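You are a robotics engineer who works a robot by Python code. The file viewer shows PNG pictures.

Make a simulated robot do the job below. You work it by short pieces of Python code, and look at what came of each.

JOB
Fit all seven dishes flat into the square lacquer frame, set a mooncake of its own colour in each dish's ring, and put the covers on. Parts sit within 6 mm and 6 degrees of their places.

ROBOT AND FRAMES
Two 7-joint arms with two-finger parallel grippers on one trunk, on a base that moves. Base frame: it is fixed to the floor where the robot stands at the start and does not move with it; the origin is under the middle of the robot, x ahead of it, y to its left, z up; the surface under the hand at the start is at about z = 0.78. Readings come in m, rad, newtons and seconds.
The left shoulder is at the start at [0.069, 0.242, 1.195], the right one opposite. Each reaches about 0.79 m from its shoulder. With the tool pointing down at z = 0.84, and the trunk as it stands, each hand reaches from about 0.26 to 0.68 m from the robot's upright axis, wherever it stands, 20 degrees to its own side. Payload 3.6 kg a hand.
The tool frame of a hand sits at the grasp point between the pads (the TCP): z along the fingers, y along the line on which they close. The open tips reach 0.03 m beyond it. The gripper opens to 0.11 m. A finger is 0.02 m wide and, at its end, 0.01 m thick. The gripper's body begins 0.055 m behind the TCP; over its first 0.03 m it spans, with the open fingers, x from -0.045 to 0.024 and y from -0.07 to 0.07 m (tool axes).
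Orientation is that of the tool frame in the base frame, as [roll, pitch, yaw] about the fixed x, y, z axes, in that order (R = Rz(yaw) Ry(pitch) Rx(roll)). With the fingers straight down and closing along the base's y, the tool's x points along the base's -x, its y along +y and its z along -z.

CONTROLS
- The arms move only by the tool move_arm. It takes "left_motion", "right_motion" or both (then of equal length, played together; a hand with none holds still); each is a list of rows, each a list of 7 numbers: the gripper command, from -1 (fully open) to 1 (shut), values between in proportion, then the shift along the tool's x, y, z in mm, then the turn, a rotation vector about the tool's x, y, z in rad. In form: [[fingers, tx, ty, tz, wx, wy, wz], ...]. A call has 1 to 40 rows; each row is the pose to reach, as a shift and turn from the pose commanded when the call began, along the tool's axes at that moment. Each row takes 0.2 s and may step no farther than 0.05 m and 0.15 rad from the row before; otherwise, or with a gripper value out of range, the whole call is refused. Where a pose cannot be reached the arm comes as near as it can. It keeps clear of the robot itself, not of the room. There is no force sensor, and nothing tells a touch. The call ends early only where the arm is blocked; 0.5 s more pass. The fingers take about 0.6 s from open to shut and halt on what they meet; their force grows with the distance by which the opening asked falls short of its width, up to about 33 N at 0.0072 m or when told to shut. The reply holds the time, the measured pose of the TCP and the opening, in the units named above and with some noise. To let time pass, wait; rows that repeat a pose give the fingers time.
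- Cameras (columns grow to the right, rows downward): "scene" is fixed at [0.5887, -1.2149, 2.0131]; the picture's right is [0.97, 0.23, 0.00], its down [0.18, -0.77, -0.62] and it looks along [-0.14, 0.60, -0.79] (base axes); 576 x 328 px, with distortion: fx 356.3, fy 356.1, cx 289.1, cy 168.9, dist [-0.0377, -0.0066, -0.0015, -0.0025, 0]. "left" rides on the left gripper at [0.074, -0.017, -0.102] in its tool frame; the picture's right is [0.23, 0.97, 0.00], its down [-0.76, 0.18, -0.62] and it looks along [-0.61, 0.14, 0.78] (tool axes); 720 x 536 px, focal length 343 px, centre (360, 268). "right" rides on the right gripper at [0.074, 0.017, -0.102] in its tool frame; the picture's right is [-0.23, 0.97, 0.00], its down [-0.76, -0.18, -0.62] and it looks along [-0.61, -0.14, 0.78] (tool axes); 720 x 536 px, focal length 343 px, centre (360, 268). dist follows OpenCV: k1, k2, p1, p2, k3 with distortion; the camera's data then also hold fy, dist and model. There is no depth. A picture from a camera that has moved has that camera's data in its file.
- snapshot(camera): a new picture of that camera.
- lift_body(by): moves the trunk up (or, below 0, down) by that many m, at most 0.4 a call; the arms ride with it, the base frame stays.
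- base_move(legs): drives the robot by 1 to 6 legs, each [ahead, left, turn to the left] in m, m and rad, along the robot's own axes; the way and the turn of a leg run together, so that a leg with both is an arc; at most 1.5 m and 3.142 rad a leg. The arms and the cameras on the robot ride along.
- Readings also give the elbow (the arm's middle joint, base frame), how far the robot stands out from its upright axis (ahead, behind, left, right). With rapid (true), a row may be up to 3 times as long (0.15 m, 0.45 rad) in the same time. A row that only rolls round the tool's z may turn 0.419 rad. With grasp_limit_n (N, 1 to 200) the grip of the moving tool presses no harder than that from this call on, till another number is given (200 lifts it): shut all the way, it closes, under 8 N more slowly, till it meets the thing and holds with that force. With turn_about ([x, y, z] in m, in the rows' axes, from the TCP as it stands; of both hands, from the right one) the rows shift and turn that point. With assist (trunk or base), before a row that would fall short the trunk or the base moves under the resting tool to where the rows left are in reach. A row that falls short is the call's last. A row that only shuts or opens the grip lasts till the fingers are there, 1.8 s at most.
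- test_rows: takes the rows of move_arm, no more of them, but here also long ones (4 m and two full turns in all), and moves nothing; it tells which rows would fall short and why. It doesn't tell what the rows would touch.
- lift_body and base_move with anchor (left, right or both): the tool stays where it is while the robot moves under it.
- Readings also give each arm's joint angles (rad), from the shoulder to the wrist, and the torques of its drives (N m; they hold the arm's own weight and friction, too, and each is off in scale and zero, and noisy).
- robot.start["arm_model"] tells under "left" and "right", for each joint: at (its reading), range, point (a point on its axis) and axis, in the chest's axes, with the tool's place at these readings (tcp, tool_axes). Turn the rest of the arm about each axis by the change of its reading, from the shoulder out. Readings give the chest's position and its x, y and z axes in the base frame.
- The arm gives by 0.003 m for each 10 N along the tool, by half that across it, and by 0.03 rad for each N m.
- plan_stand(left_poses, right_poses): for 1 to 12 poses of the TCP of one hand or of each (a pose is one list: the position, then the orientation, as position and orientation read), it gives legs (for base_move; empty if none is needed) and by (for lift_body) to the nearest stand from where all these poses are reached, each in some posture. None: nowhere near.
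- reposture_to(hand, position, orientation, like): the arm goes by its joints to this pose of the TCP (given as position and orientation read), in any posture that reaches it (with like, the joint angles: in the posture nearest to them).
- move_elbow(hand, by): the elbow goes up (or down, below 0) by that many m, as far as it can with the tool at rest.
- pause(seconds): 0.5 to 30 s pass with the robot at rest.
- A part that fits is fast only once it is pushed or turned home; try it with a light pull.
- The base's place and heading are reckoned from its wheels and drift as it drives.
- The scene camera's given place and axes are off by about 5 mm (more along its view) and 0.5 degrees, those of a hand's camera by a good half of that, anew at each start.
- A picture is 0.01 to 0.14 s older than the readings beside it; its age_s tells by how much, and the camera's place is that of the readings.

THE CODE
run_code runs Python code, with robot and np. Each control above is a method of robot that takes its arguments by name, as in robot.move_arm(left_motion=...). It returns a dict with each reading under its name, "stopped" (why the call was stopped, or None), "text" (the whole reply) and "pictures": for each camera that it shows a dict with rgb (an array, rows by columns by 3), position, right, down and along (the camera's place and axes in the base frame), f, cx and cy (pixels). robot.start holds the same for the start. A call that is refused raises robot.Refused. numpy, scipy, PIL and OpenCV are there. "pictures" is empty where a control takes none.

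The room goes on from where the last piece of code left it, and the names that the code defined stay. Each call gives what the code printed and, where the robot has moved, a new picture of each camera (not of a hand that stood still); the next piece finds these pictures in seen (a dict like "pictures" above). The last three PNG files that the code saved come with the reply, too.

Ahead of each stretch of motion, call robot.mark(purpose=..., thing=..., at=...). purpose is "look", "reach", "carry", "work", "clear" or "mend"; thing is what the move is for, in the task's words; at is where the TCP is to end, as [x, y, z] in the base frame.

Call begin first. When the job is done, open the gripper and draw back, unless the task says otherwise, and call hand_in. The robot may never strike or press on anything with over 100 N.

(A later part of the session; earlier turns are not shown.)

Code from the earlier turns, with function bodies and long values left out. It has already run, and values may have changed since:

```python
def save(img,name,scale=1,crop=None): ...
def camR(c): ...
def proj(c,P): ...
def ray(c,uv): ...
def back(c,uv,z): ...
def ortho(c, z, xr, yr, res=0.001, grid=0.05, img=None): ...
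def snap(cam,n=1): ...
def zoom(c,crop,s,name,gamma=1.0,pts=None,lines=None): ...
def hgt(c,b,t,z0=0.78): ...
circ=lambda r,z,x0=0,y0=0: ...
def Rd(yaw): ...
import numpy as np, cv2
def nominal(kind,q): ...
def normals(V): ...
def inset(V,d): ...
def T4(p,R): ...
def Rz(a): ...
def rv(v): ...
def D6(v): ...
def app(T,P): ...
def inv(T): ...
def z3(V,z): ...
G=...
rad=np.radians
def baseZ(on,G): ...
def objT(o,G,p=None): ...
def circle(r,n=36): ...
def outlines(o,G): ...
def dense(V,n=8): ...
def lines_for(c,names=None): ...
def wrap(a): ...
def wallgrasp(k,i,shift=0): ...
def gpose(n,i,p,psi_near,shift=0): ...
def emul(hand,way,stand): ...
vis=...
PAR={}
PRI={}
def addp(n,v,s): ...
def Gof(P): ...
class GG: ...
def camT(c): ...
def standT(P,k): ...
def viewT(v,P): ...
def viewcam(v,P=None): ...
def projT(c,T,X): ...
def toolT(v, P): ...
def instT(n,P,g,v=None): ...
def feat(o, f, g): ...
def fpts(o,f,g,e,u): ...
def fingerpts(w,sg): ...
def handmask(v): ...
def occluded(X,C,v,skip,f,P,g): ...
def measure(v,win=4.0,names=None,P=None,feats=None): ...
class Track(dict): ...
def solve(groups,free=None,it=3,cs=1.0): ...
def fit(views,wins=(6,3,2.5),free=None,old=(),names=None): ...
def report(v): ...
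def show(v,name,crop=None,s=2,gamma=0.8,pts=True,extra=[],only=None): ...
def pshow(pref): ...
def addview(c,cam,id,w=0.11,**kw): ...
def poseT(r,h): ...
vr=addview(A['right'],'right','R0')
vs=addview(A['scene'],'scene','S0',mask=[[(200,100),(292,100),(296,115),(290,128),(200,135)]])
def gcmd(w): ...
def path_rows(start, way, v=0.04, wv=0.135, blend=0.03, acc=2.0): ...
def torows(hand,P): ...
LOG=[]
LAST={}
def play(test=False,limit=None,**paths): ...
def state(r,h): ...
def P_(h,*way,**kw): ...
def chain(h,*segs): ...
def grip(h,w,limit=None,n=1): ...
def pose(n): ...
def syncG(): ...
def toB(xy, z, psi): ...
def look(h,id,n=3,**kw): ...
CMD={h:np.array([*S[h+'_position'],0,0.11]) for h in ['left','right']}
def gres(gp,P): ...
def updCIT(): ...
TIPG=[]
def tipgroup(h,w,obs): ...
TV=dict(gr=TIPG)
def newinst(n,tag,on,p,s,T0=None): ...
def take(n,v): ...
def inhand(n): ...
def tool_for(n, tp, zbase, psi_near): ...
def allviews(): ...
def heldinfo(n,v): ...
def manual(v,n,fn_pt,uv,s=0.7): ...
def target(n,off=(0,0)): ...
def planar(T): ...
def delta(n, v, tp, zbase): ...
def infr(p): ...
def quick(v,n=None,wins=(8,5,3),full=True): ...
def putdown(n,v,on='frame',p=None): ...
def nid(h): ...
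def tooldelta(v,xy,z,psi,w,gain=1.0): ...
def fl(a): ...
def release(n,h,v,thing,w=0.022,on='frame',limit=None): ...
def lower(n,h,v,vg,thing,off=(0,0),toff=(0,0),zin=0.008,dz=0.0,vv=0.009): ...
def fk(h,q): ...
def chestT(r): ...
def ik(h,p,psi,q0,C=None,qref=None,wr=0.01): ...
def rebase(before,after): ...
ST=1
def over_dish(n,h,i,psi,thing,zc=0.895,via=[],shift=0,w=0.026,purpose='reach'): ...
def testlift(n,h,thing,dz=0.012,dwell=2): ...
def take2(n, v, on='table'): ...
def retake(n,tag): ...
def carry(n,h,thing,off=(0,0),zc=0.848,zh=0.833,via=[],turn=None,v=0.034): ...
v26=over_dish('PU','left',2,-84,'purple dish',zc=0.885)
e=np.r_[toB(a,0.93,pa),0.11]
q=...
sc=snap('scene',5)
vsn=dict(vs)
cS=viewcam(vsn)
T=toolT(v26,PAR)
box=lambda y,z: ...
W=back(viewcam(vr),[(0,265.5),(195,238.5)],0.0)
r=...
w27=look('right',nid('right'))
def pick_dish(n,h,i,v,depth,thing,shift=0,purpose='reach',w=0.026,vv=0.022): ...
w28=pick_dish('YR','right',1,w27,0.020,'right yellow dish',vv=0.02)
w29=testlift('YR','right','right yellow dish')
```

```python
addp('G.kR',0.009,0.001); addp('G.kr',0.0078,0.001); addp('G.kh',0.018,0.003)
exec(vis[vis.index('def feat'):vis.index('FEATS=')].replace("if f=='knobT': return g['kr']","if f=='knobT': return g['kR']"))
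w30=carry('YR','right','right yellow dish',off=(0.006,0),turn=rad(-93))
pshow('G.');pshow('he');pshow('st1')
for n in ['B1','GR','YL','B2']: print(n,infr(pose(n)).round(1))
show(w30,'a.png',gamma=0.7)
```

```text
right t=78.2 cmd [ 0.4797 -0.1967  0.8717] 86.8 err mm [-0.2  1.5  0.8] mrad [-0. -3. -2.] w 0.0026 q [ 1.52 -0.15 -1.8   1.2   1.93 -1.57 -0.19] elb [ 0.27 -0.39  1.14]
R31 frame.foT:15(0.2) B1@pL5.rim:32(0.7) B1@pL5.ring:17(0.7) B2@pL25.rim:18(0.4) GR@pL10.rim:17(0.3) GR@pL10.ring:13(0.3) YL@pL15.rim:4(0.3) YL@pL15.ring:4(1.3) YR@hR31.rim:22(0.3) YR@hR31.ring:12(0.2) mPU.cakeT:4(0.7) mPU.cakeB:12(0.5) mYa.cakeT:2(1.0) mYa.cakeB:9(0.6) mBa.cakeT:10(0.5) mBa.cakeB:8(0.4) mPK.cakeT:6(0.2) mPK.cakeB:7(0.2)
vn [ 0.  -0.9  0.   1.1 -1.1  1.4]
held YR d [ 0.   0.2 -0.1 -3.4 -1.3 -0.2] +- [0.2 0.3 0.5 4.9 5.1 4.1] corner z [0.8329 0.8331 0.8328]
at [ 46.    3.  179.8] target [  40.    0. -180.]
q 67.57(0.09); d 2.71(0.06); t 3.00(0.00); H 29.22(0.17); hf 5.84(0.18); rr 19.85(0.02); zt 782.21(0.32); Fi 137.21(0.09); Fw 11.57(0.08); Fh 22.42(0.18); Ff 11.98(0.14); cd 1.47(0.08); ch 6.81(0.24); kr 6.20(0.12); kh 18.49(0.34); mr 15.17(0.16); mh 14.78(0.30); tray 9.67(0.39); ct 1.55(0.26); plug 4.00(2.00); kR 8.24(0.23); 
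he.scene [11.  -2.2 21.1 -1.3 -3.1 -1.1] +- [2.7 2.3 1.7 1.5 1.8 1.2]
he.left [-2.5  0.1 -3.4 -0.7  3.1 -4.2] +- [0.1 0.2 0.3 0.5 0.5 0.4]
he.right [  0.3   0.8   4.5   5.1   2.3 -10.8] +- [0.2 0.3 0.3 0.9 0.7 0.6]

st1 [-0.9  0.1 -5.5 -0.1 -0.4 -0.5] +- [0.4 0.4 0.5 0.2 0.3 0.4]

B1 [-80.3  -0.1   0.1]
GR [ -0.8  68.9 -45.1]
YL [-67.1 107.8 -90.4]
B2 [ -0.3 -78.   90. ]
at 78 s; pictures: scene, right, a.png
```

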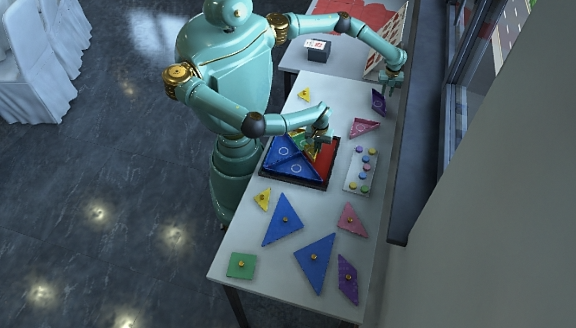

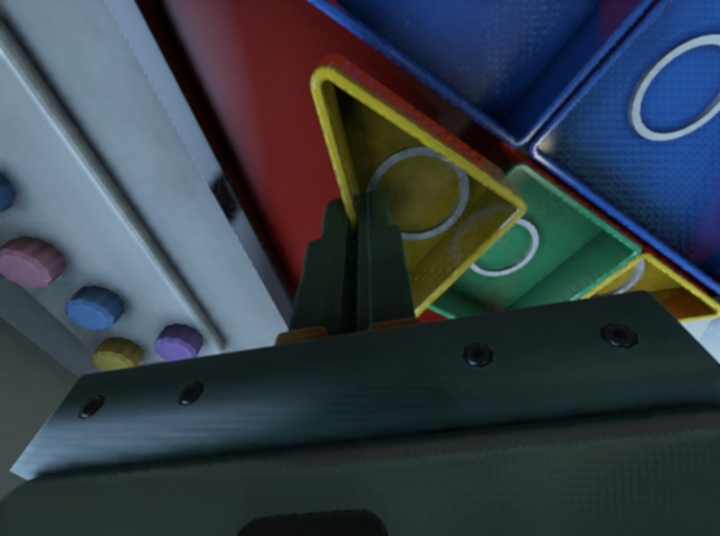

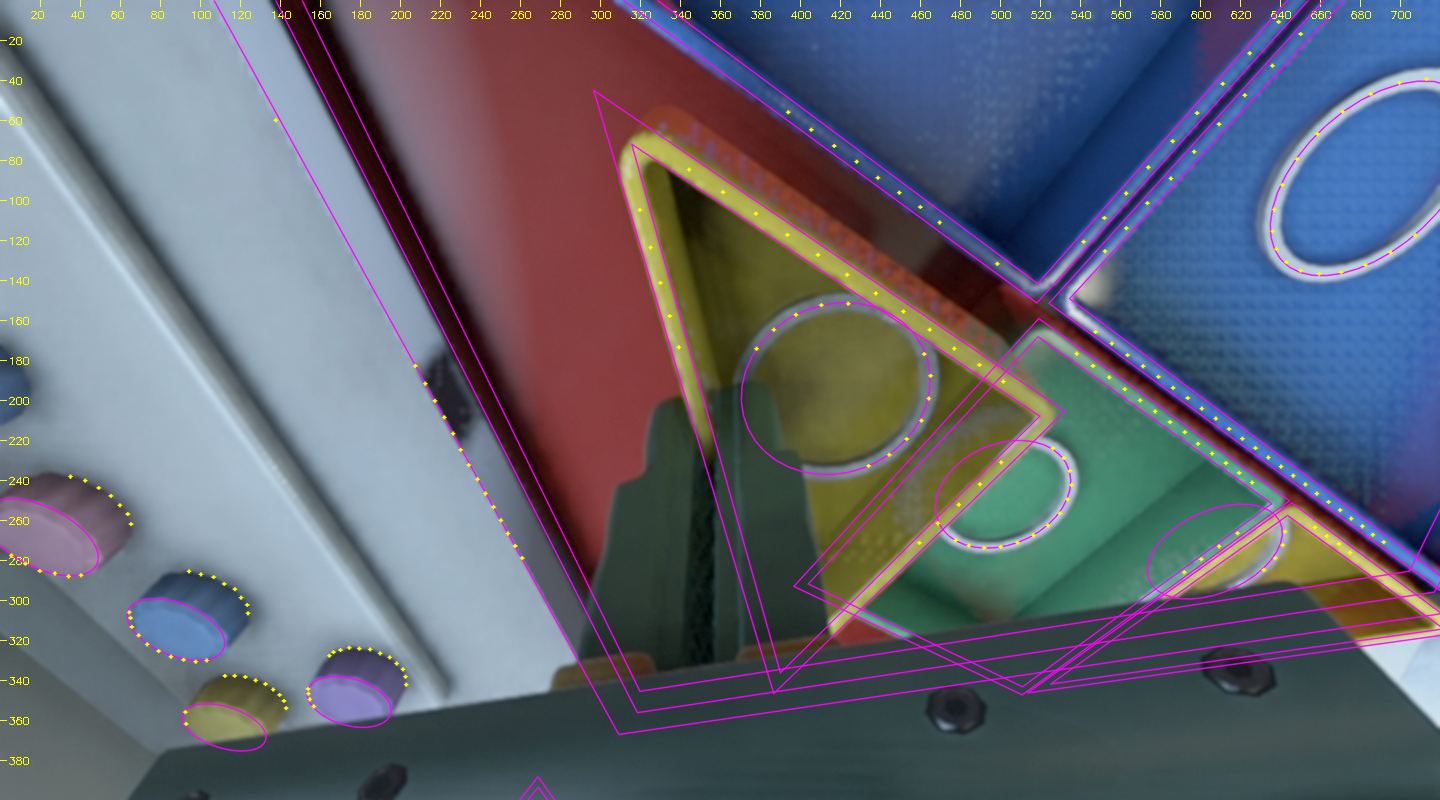

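```python
VN=np.array([6e-4]*3+[1.5e-3]*3)
for k in PRI:
    if k.startswith('vn.'): PRI[k]=(PRI[k][0],VN.copy())
exec(vis[vis.index('def addview'):].replace("np.array([3e-4]*3+[7e-4]*3)","VN"))
vv=[v for v in allviews() if v is not TV]
fit(vv,wins=(3,),old=[TV]); pshow('G.');pshow('he');pshow('st1'); syncG()
for n in ['B1','GR','YL','B2']: print(n,infr(pose(n)).round(1))
print(infr(planar(heldinfo('YR',w30))).round(1))
w31=lower('YR','right',w30,w28,'right yellow dish',off=(0.004,0.0013),toff=(0.0002,0.0013),zin=0.003,dz=0.0)
show(w31,'a.png',gamma=0.7)
```

```text
q 67.55(0.10); d 2.72(0.06); t 3.00(0.00); H 29.13(0.18); hf 5.77(0.19); rr 19.84(0.02); zt 782.32(0.35); Fi 137.02(0.12); Fw 11.54(0.08); Fh 22.37(0.18); Ff 11.71(0.18); cd 1.40(0.09); ch 6.66(0.26); kr 6.01(0.12); kh 18.15(0.29); mr 15.18(0.14); mh 14.84(0.28); tray 9.26(0.42); ct 1.27(0.26); plug 4.00(2.00); kR 8.71(0.20); 
he.scene [11.  -2.2 21.1 -1.3 -3.1 -1.1] +- [2.7 2.3 1.7 1.5 1.8 1.2]
he.left [-2.5 -0.1 -3.2 -1.   3.2 -4.2] +- [0.2 0.3 0.3 0.7 0.7 0.6]
he.right [ 0.4  0.8  4.4  3.7  1.4 -9.9] +- [0.2 0.3 0.4 1.2 1.  0.9]

st1 [-1.   0.3 -5.3 -0.1 -0.2 -0.5] +- [0.5 0.5 0.7 0.3 0.4 0.4]

B1 [-80.2  -0.1   0.1]
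GR [ -0.7  68.8 -45.1]
YL [-67.  107.7 -90.3]
B2 [ -0.2 -78.   90.1]
held YR d [-0.   0.1  0.2 -4.  -1.3 -1.2] +- [0.2 0.3 0.5 4.9 5.1 4.1] corner z [0.8326 0.8328 0.8326]
[ 45.8   2.7 179.6]
shift mm [ -5.7  -1.1 -38.6] turn deg 0.35
shift mm [ -1.9  -1.2 -38.6] turn deg 0.35
right t=80.0 cmd [ 0.474  -0.1978  0.8325] 87.2 err mm [-0.4 -0.5  0.4] mrad [ 2. -3.  1.] w 0.0026 q [ 1.44 -0.15 -1.83  1.16  1.85 -1.51 -0.24] elb [ 0.27 -0.38  1.11]
R32 frame.foT:26(0.2) B1@pL5.rim:19(0.4) B1@pL5.ring:9(0.2) B2@pL25.rim:27(0.5) GR@pL10.rim:15(0.4) GR@pL10.ring:13(0.2) YR@hR32.rim:23(0.3) YR@hR32.ring:12(0.1) mBa.cakeT:6(0.4) mBa.cakeB:12(0.2) mPK.cakeB:4(0.3)
vn [-0.4 -0.4 -0.3 -0.3 -2.2  2.8]
held YR d [-0.   0.4  0.8 -0.6  1.  -3.5] +- [0.2 0.3 0.5 5.  5.  4.2] corner z [0.7943 0.7947 0.7945]
at [  39.5    0.3 -179.8] target [  40.2    1.3 -180. ] torques [16.99, -0.64, 6.31, 1.8, -0.22, 0.09, -0.02] [15.61, -1.54, 5.9, 1.41, -0.28, -0.02, 0.03]
at 80 s; pictures: scene, right, a.png
```

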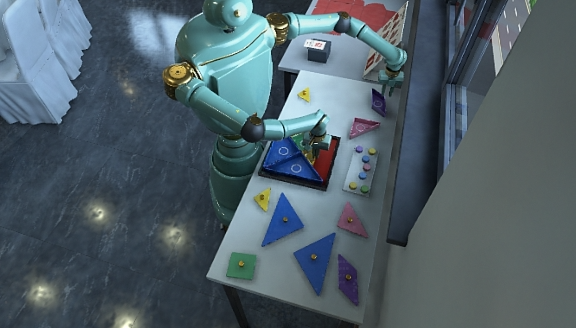

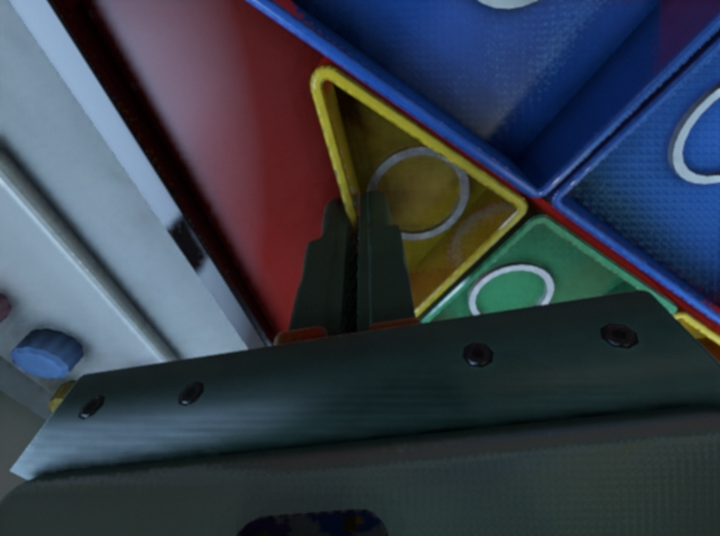

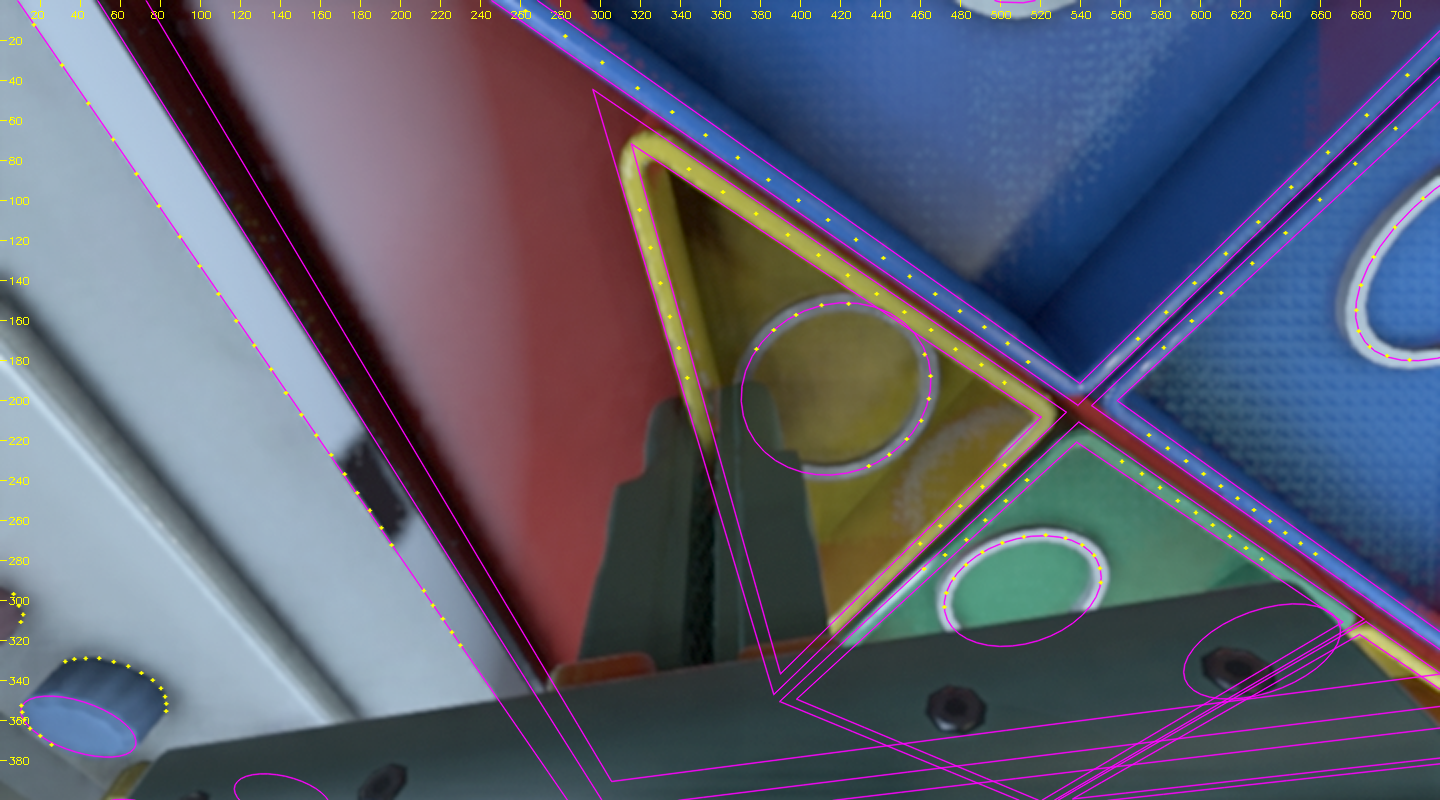

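```python
w32=release('YR','right',w31,'right yellow dish')
c=CMD['right'].copy(); c[2]=0.90; wait=[0.25,-0.50,0.95,rad(-30),0.044]
p=P_('right',c,wait,blend=0.03); print(play(test=True,right=p))
robot.mark(purpose='clear',thing='right yellow dish',at=fl(wait)); play(right=p)
v33=look('left',nid('left')); quick(v33,'PU')
v34=pick_dish('PU','left',2,v33,0.015,'purple dish')
v35=testlift('PU','left','purple dish')
show(v34,'a.png',gamma=0.6);show(v35,'b.png',gamma=0.6)
```

```text
right t=80.6 cmd [ 0.474  -0.1978  0.8325] 87.2 err mm [-0.5 -0.   0.9] mrad [ 2. -1.  1.] w 0.0217 q [ 1.44 -0.16 -1.83  1.15  1.85 -1.51 -0.24] elb [ 0.27 -0.38  1.11]
R33 frame.foT:22(0.2) B1@pL5.rim:19(0.3) B1@pL5.ring:9(0.2) B2@pL25.rim:27(0.3) GR@pL10.rim:12(0.3) GR@pL10.ring:8(0.2) YR@pR32.rim:31(0.4) YR@pR32.ring:11(0.2) mBa.cakeT:6(0.3) mBa.cakeB:12(0.2) mPK.cakeB:4(0.4)
vn [ 0.4 -0.7  0.9 -0.1 -1.1  1.9]
YR set at [ 39.8   0.5 179.9] target [  40.   -0. -180.]
every row is in reach
right t=84.8 cmd [ 0.25 -0.5   0.95] -30.0 err mm [-0.8  0.8 -0.7] mrad [5. 6. 1.] w 0.0427 q [ 2.03  1.03 -2.18  2.14  1.95 -1.43  1.47] elb [ 0.01 -0.61  1.25]
L34 PU.rim:41(0.3) PU.ring:20(0.2)
vn [-0.3 -0.1 -0.6  0.4 -0.   0.1]
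tool shift [  1.2  -0.2 -48. ] 0.44 servo part [ 1.2 -0.2 -2.3  5.8]
left t=86.1 cmd [0.7427 0.242  0.8239] -82.6 err mm [-1.1  0.7  1.9] mrad [ 1. -7. -2.] w 0.0252 q [ 1.31  1.14 -1.67  0.89  2.1  -1.31 -0.83] elb [0.48 0.28 1.14]
left t=86.6 cmd [0.7427 0.242  0.8239] -82.6 err mm [-0.6  0.5  2.2] mrad [ 0. -4. -3.] w 0.0033 q [ 1.31  1.13 -1.67  0.88  2.11 -1.31 -0.84] elb [0.48 0.28 1.14]
L35 PU@gL35.rim:27(0.4) PU@gL35.ring:17(0.4)
vn [-0.   0.2 -0.3 -0.1  0.2  0.2]
in hand [-0.0002 -0.0313  0.0442]
left t=88.3 cmd [0.7427 0.242  0.8359] -82.6 err mm [-0.4  1.7  2.7] mrad [ 1. -7.  1.] w 0.0033 q [ 1.34  1.16 -1.66  0.92  2.1  -1.34 -0.8 ] elb [0.48 0.28 1.14]
L36 PU@hL36.rim:27(0.4) PU@hL36.ring:17(0.2)
vn [ 0.  0.  0. -0. -0.  0.]
held PU d [-0.1 -0.2 -0.5 -0.7  1.7  3.1] +- [0.1 0.2 0.3 5.1 5.  3.5] corner z [0.7932 0.7936 0.794  0.7936]
in hand [-0.0004 -0.0313  0.0447]
at 88 s; pictures: scene, right, left, a.png, b.png
```

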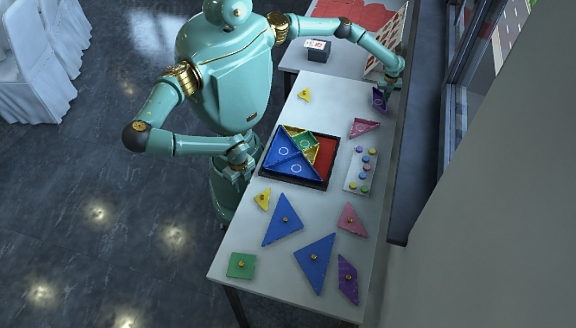

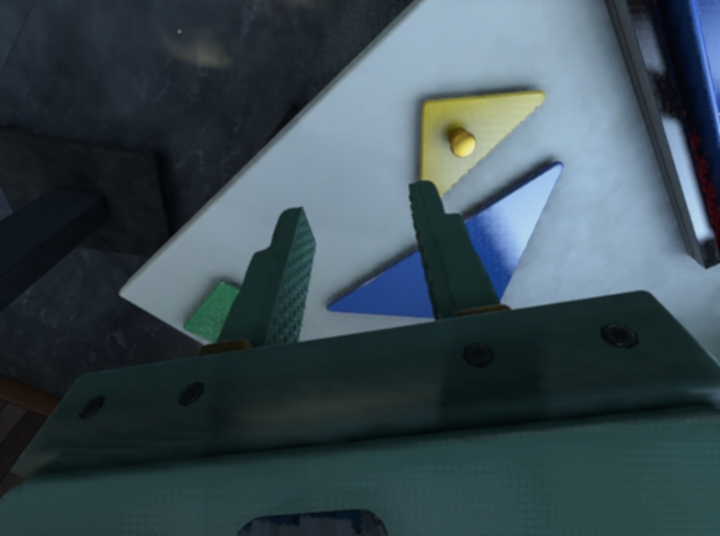

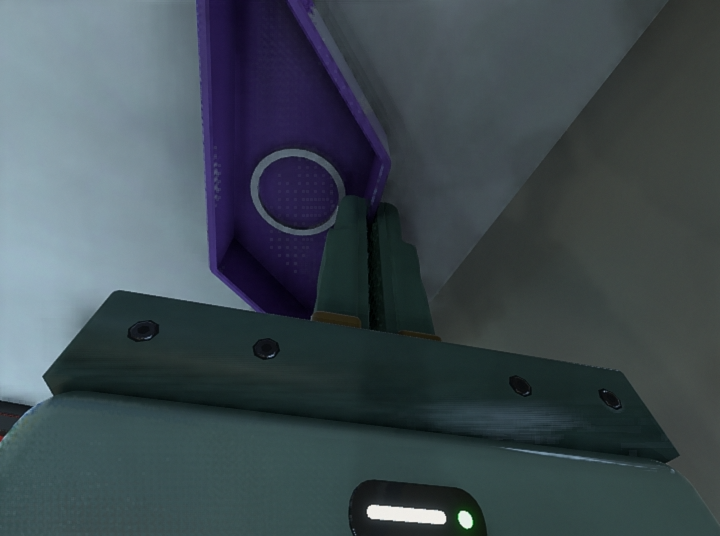

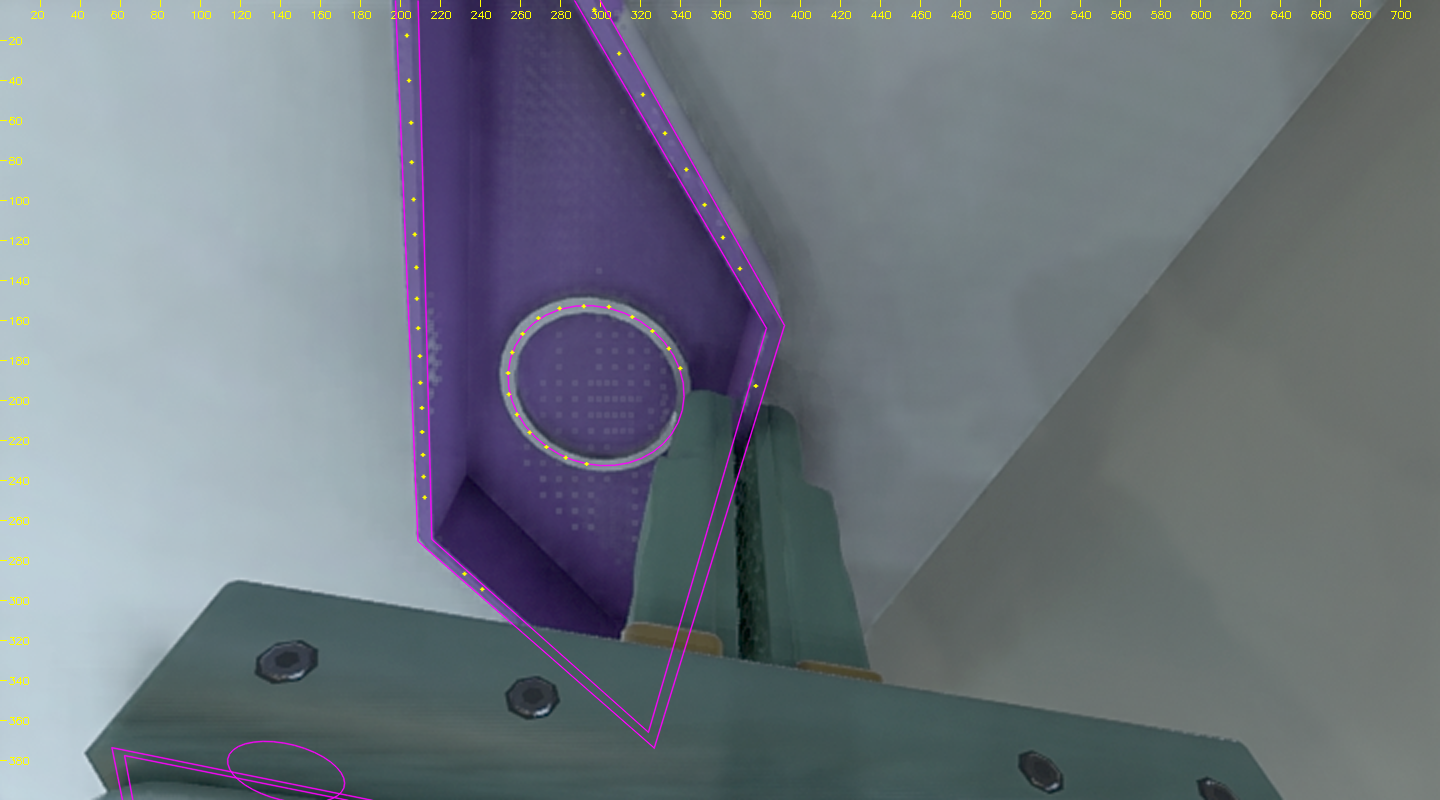

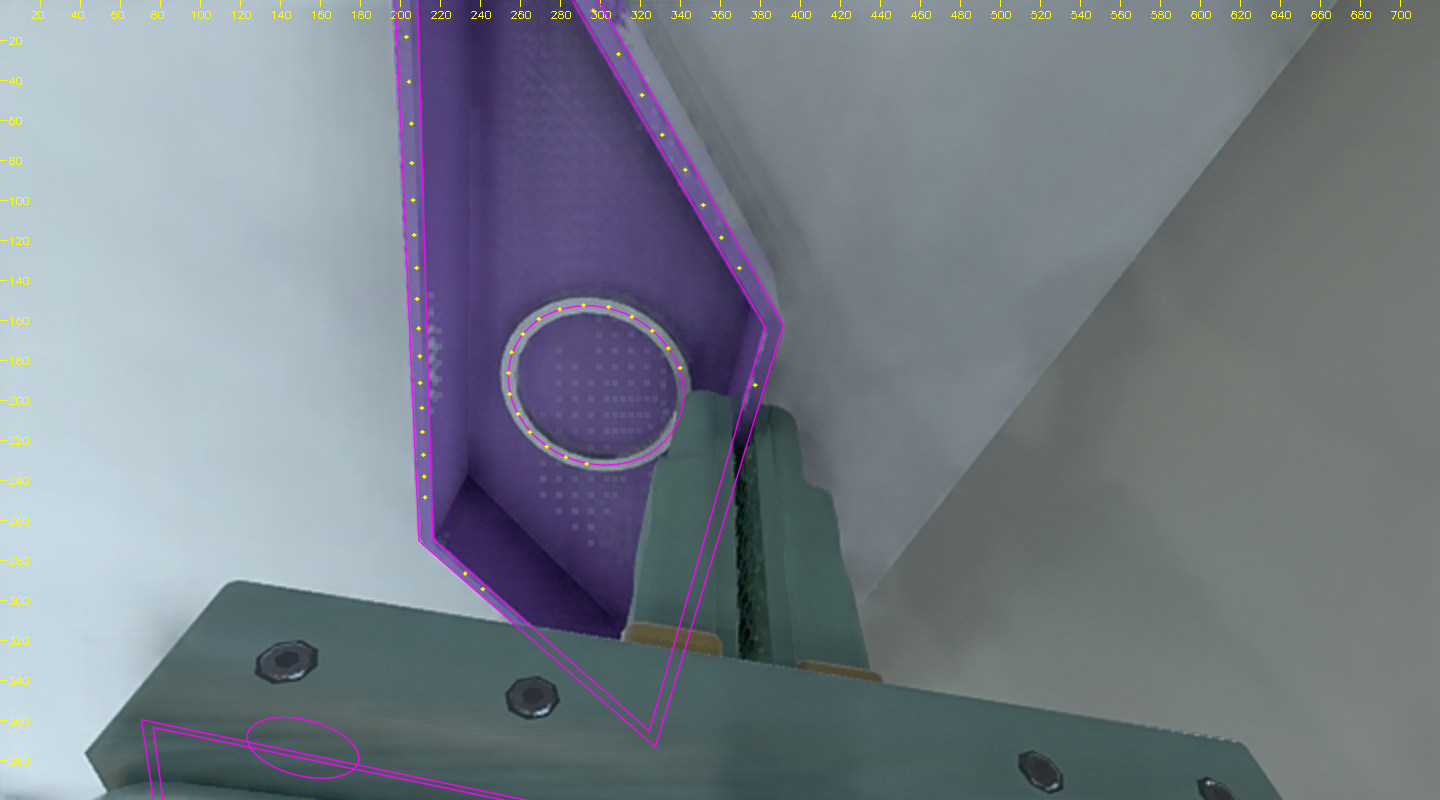

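```python
v36=carry('PU','left','purple dish',off=(0.003,0.003),turn=rad(-9))
show(v36,'a.png',gamma=0.6)
```

```text
left t=92.7 cmd [ 0.5446 -0.2307  0.8774] -92.5 err mm [-1.5  1.2  1.1] mrad [ 2. -7.  6.] w 0.0033 q [ 1.54  0.39 -1.76  1.44  1.9  -1.56  0.45] elb [0.52 0.05 1.15]
L37 frame.foT:12(0.2) B1@pL5.rim:3(0.7) B2@pL25.rim:18(0.4) B2@pL25.ring:24(0.1) GR@pL10.rim:3(0.3) PU@hL37.rim:27(0.1) PU@hL37.ring:17(0.1) YR@pR32.rim:15(0.2) YR@pR32.ring:15(0.5) mBa.cakeT:4(0.4) mBa.cakeB:11(0.3) mPK.cakeT:13(0.8) mPK.cakeB:11(0.6) mBb.cakeT:3(0.8) mBb.cakeB:5(0.3) mYb.cakeT:3(1.8) mYb.cakeB:4(1.0) mGR.cakeT:4(0.6) mGR.cakeB:3(0.4)
vn [ 1.1 -1.2 -1.4  0.8  0.3  0.4]
held PU d [0.2 0.3 0.2 1.3 2.1 2.9] +- [0.2 0.2 0.4 5.1 5.  3.5] corner z [0.8342 0.8335 0.8331 0.8338]
at [ 1.05e+02 -2.97e+01  1.00e-01] target [102.3 -34.1   0. ]
at 93 s; pictures: scene, left, a.png
```

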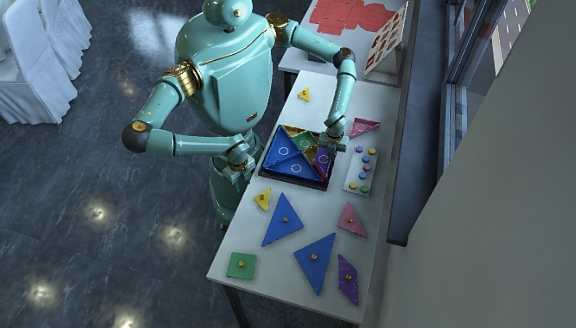

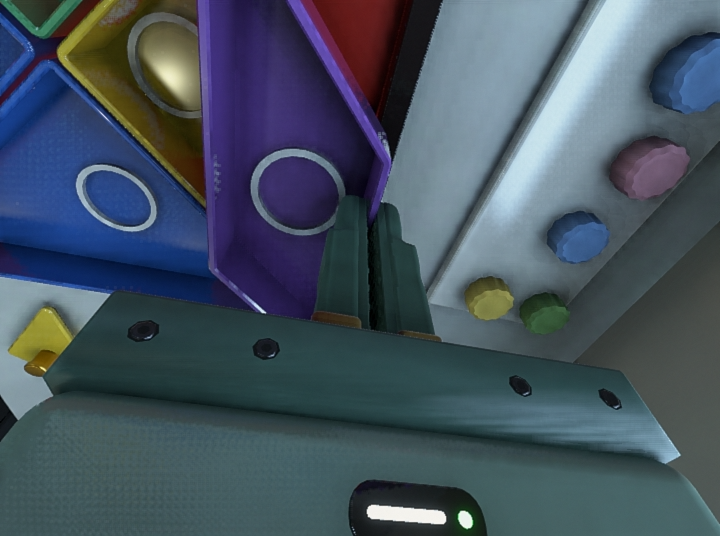

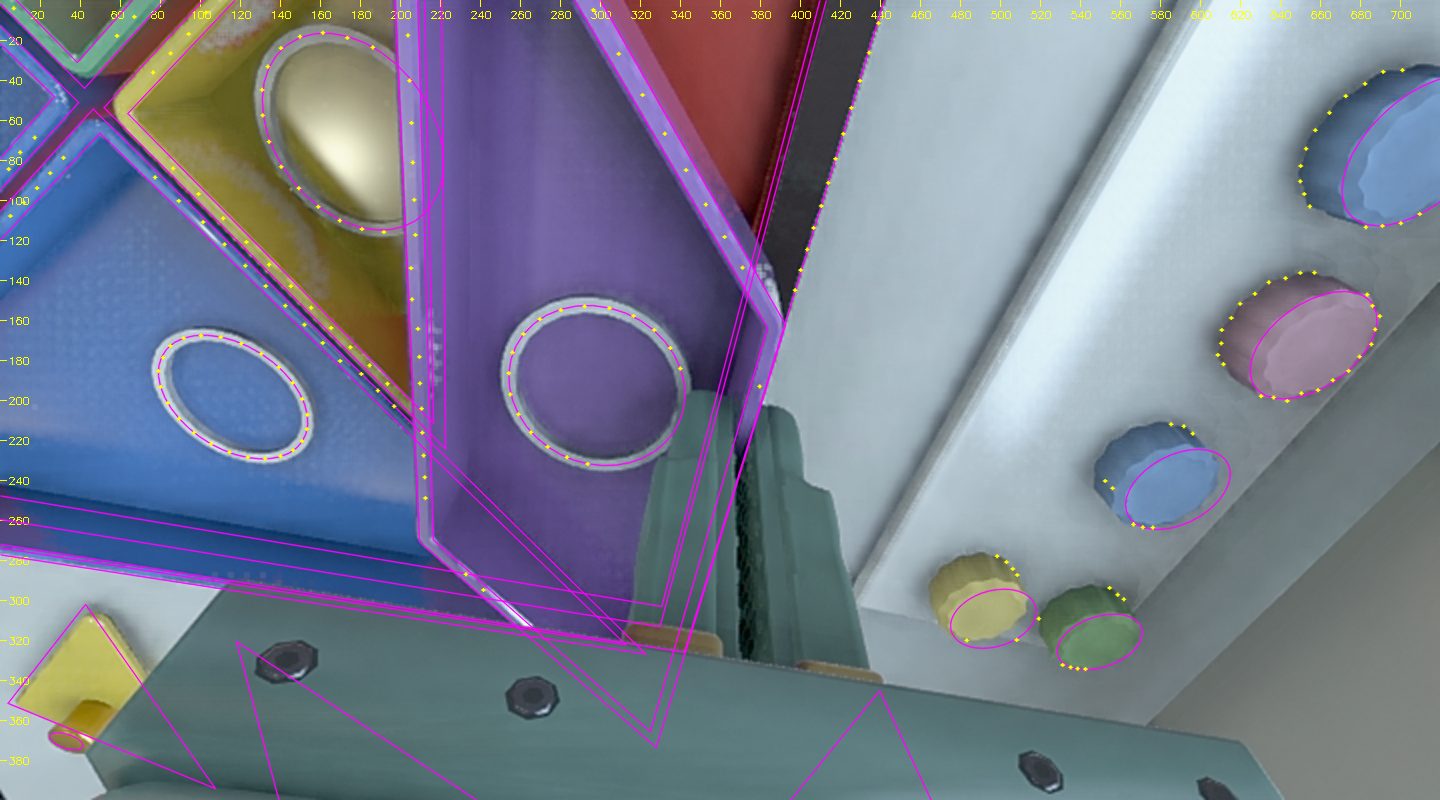

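```python
np.set_printoptions(suppress=True,linewidth=200)
cc=viewcam(v36)
for n,uv in {'mBb':(578,237),'mYb':(490,298),'mGR':(545,312)}.items():
    p=back(cc,uv,G['zt']+G['tray']+0.0075)[0]; PAR['o.'+n][:2]=p[:2]; PRI['o.'+n][0][:2]=p[:2]
quick(v36,'PU'); print(infr(planar(heldinfo('PU',v36))).round(1))
for n in ['B1','GR','YL','B2','YR']: print(n,infr(pose(n)).round(1))
v37=lower('PU','left',v36,v34,'purple dish',off=(0.0012,0.002),toff=(-0.0002,0.0008),zin=0.013,dz=0.0006)
show(v37,'a.png',gamma=0.6)
```

```text
L37 frame.foT:12(0.1) B1@pL5.rim:3(0.6) B2@pL25.rim:18(0.4) B2@pL25.ring:24(0.1) GR@pL10.rim:3(0.3) PU@hL37.rim:27(0.1) PU@hL37.ring:17(0.1) YR@pR32.rim:15(0.1) YR@pR32.ring:15(0.5) mBa.cakeT:4(0.3) mBa.cakeB:11(0.7) mPK.cakeT:12(0.7) mPK.cakeB:11(0.6) mBb.cakeT:13(0.3) mBb.cakeB:11(0.5) mYb.cakeT:10(0.1) mYb.cakeB:12(0.2) mGR.cakeT:13(0.1) mGR.cakeB:11(0.3)
vn [ 1.  -1.2 -1.4  0.8  0.4  0.3]
held PU d [0.2 0.3 0.2 1.3 2.1 2.9] +- [0.2 0.2 0.4 5.1 5.  3.5] corner z [0.8342 0.8335 0.8331 0.8338]
[105.  -29.7   0.1]
B1 [-80.2  -0.1   0.1]
GR [ -0.7  68.8 -45.1]
YL [-67.  107.7 -90.3]
B2 [ -0.1 -77.9  90.2]
YR [  39.7    0.3 -179.9]
shift mm [ -3.1  -3.6 -39.5] turn deg -0.14
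shift mm [ -1.7  -2.4 -39.5] turn deg -0.14
left t=94.4 cmd [ 0.5415 -0.2342  0.8363] -92.6 err mm [-1.2  1.2  1.7] mrad [ 1. -5. -1.] w 0.0033 q [ 1.46  0.35 -1.76  1.36  1.83 -1.5   0.4 ] elb [0.51 0.04 1.12]
L38 frame.foT:14(0.3) B2@pL25.rim:19(0.3) B2@pL25.ring:24(0.1) PU@hL38.rim:27(0.1) PU@hL38.ring:17(0.2) YR@pR32.rim:29(0.2) YR@pR32.ring:17(0.5) mPK.cakeT:3(1.1) mPK.cakeB:9(0.8) mBb.cakeT:13(0.4) mBb.cakeB:11(0.5) mYb.cakeT:3(0.2) mYb.cakeB:11(0.2) mGR.cakeT:2(0.6) mGR.cakeB:11(0.4)
vn [ 0.9 -1.  -0.8  1.7  0.7  0.3]
held PU d [0.2 0.4 0.4 1.2 0.6 2.9] +- [0.2 0.2 0.4 5.1 5.  3.4] corner z [0.7949 0.7946 0.7943 0.7947]
at [102.3 -32.8  -0.4] target [102.1 -33.3   0. ] torques [14.92, -0.01, 7.13, 0.54, 0.06, 0.19, -0.06] [13.57, -0.14, 6.34, 1.0, 0.03, 0.15, -0.14]
at 94 s; pictures: scene, left, a.png
```

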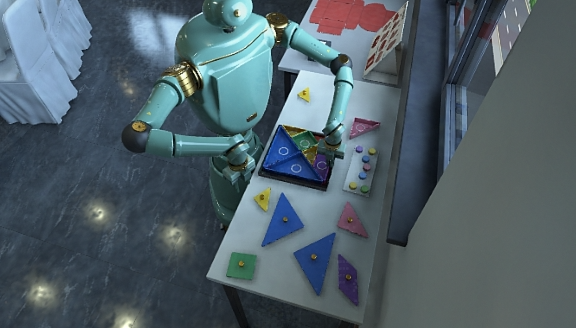

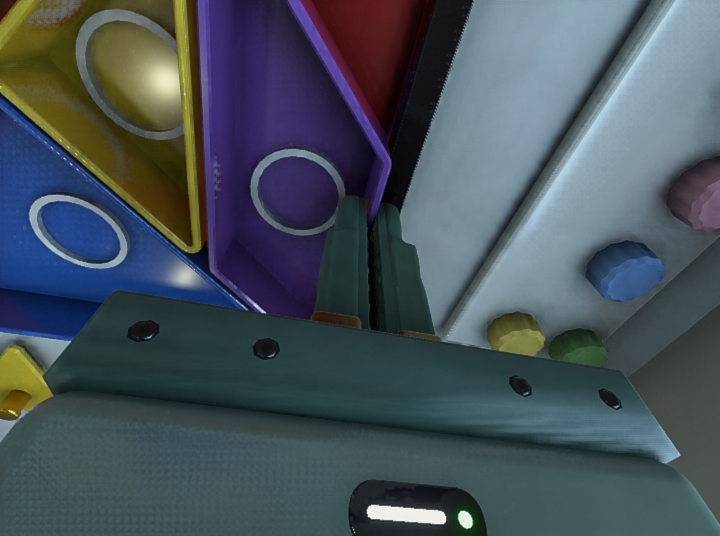

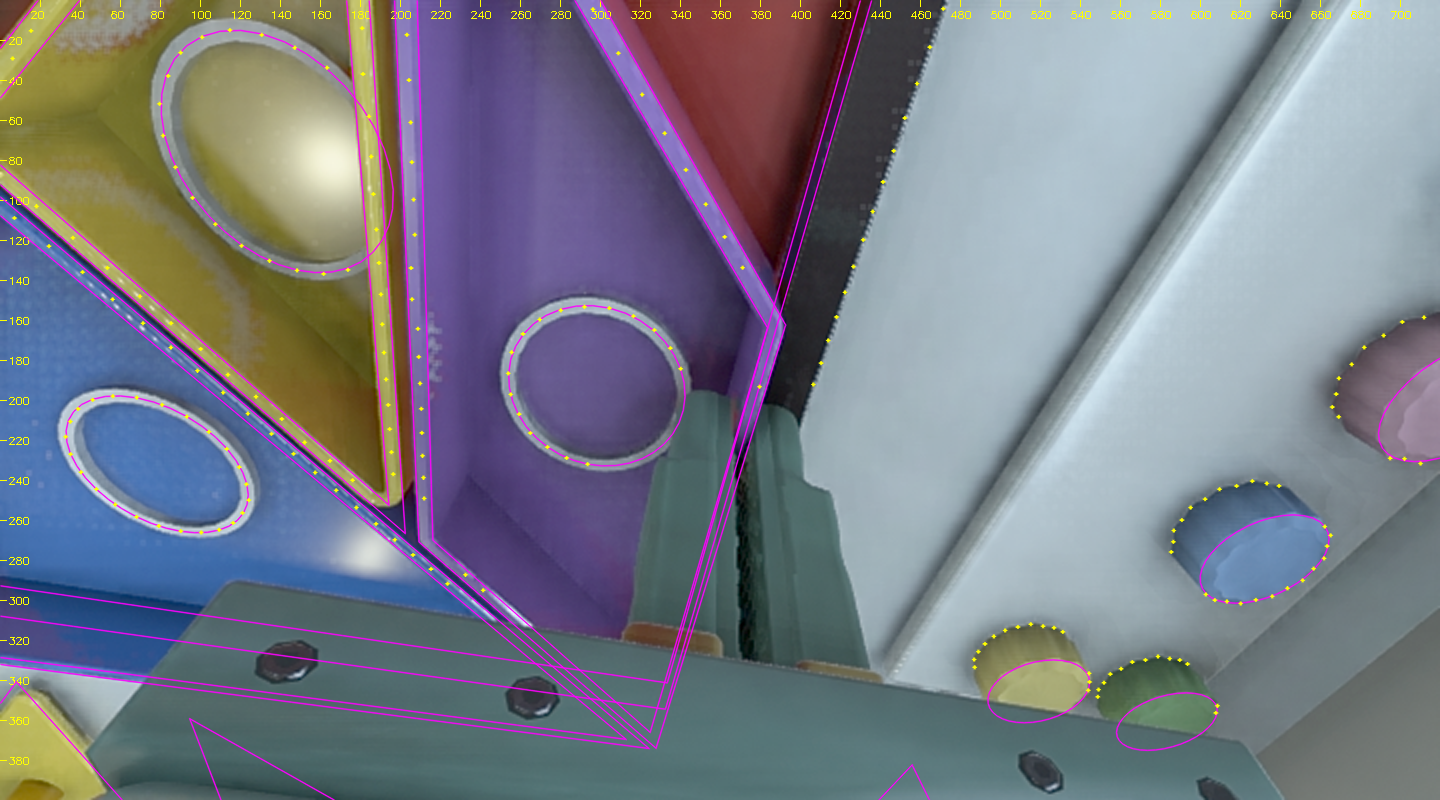

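```python
v38=release('PU','left',v37,'purple dish',w=0.02)
v39=over_dish('PK','left',0,-93,'pink dish',zc=0.885)
v40=pick_dish('PK','left',0,v39,0.015,'pink dish')
v41=testlift('PK','left','pink dish')
show(v38,'a.png',gamma=0.6);show(v40,'b.png',gamma=0.6);show(v41,'c.png',gamma=0.6)
```

```text
left t=94.9 cmd [ 0.5415 -0.2342  0.8363] -92.6 err mm [0.3 0.4 1.3] mrad [ 1. -4. -1.] w 0.0198 q [ 1.46  0.35 -1.76  1.36  1.83 -1.5   0.4 ] elb [0.51 0.04 1.12]
L39 frame.foT:18(0.3) B2@pL25.rim:19(0.4) B2@pL25.ring:24(0.1) PU@pL38.rim:33(0.1) PU@pL38.ring:15(0.3) YR@pR32.rim:28(0.2) YR@pR32.ring:17(0.5) mPK.cakeT:3(0.9) mPK.cakeB:9(0.7) mBb.cakeT:13(0.4) mBb.cakeB:11(0.6) mYb.cakeT:3(0.2) mYb.cakeB:6(0.1) mGR.cakeT:2(0.4) mGR.cakeB:11(0.3)
vn [ 1.  -1.  -0.6  1.3  0.5 -0.9]
PU set at [102.3 -33.1  -0.4] target [102.3 -34.1   0. ]
left t=97.9 cmd [0.6072 0.0441 0.8717] -92.5 err mm [-1.   0.4  1.9] mrad [-1. -4. -4.] w 0.026 q [ 1.54  1.19 -1.8   1.83  1.82 -1.45  0.  ] elb [0.48 0.28 1.17]
L40 frame.foB:30(0.0) PK.rim:58(0.2) PK.ring:21(0.2)
vn [ 0.9  0.4  0.7 -0.8  0.7 -1.6]
PK [0.6431 0.0453 2.3051]
tool shift [  1.3  -0.1 -47.7] 0.26 servo part [ 1.5 -0.2 -2.1  6. ]
left t=99.0 cmd [0.6086 0.044  0.8241] -92.3 err mm [-0.2  0.   1.2] mrad [ 2.  3. -0.] w 0.026 q [ 1.43  1.13 -1.8   1.74  1.73 -1.32 -0.04] elb [0.49 0.27 1.15]
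left t=99.6 cmd [0.6086 0.044  0.8241] -92.3 err mm [-0.1 -0.2  1.2] mrad [ 0.  3. -0.] w 0.0029 q [ 1.43  1.13 -1.8   1.74  1.73 -1.32 -0.05] elb [0.49 0.27 1.15]
L41 PK@gL41.rim:38(0.2) PK@gL41.ring:17(0.2)
vn [-0.   0.1 -0.1 -0.1  0.1  0.1]
in hand [0.0058 0.0369 0.0438]
left t=101.1 cmd [0.6086 0.044  0.8361] -92.3 err mm [-0.9  1.   2.2] mrad [ 3. -6. -1.] w 0.0029 q [ 1.45  1.14 -1.8   1.76  1.74 -1.35 -0.03] elb [0.48 0.28 1.15]
L42 PK@hL42.rim:38(0.1) PK@hL42.ring:17(0.3)
vn [-0. -0. -0.  0.  0. -0.]
held PK d [ 0.1  0.  -0.2  2.3 -2.3  0.9] +- [0.3 0.1 0.4 3.5 4.7 2.8] corner z [0.7939 0.7935 0.7943]
in hand [0.0058 0.0368 0.044 ]
at 101 s; pictures: scene, left, a.png, b.png, c.png
```

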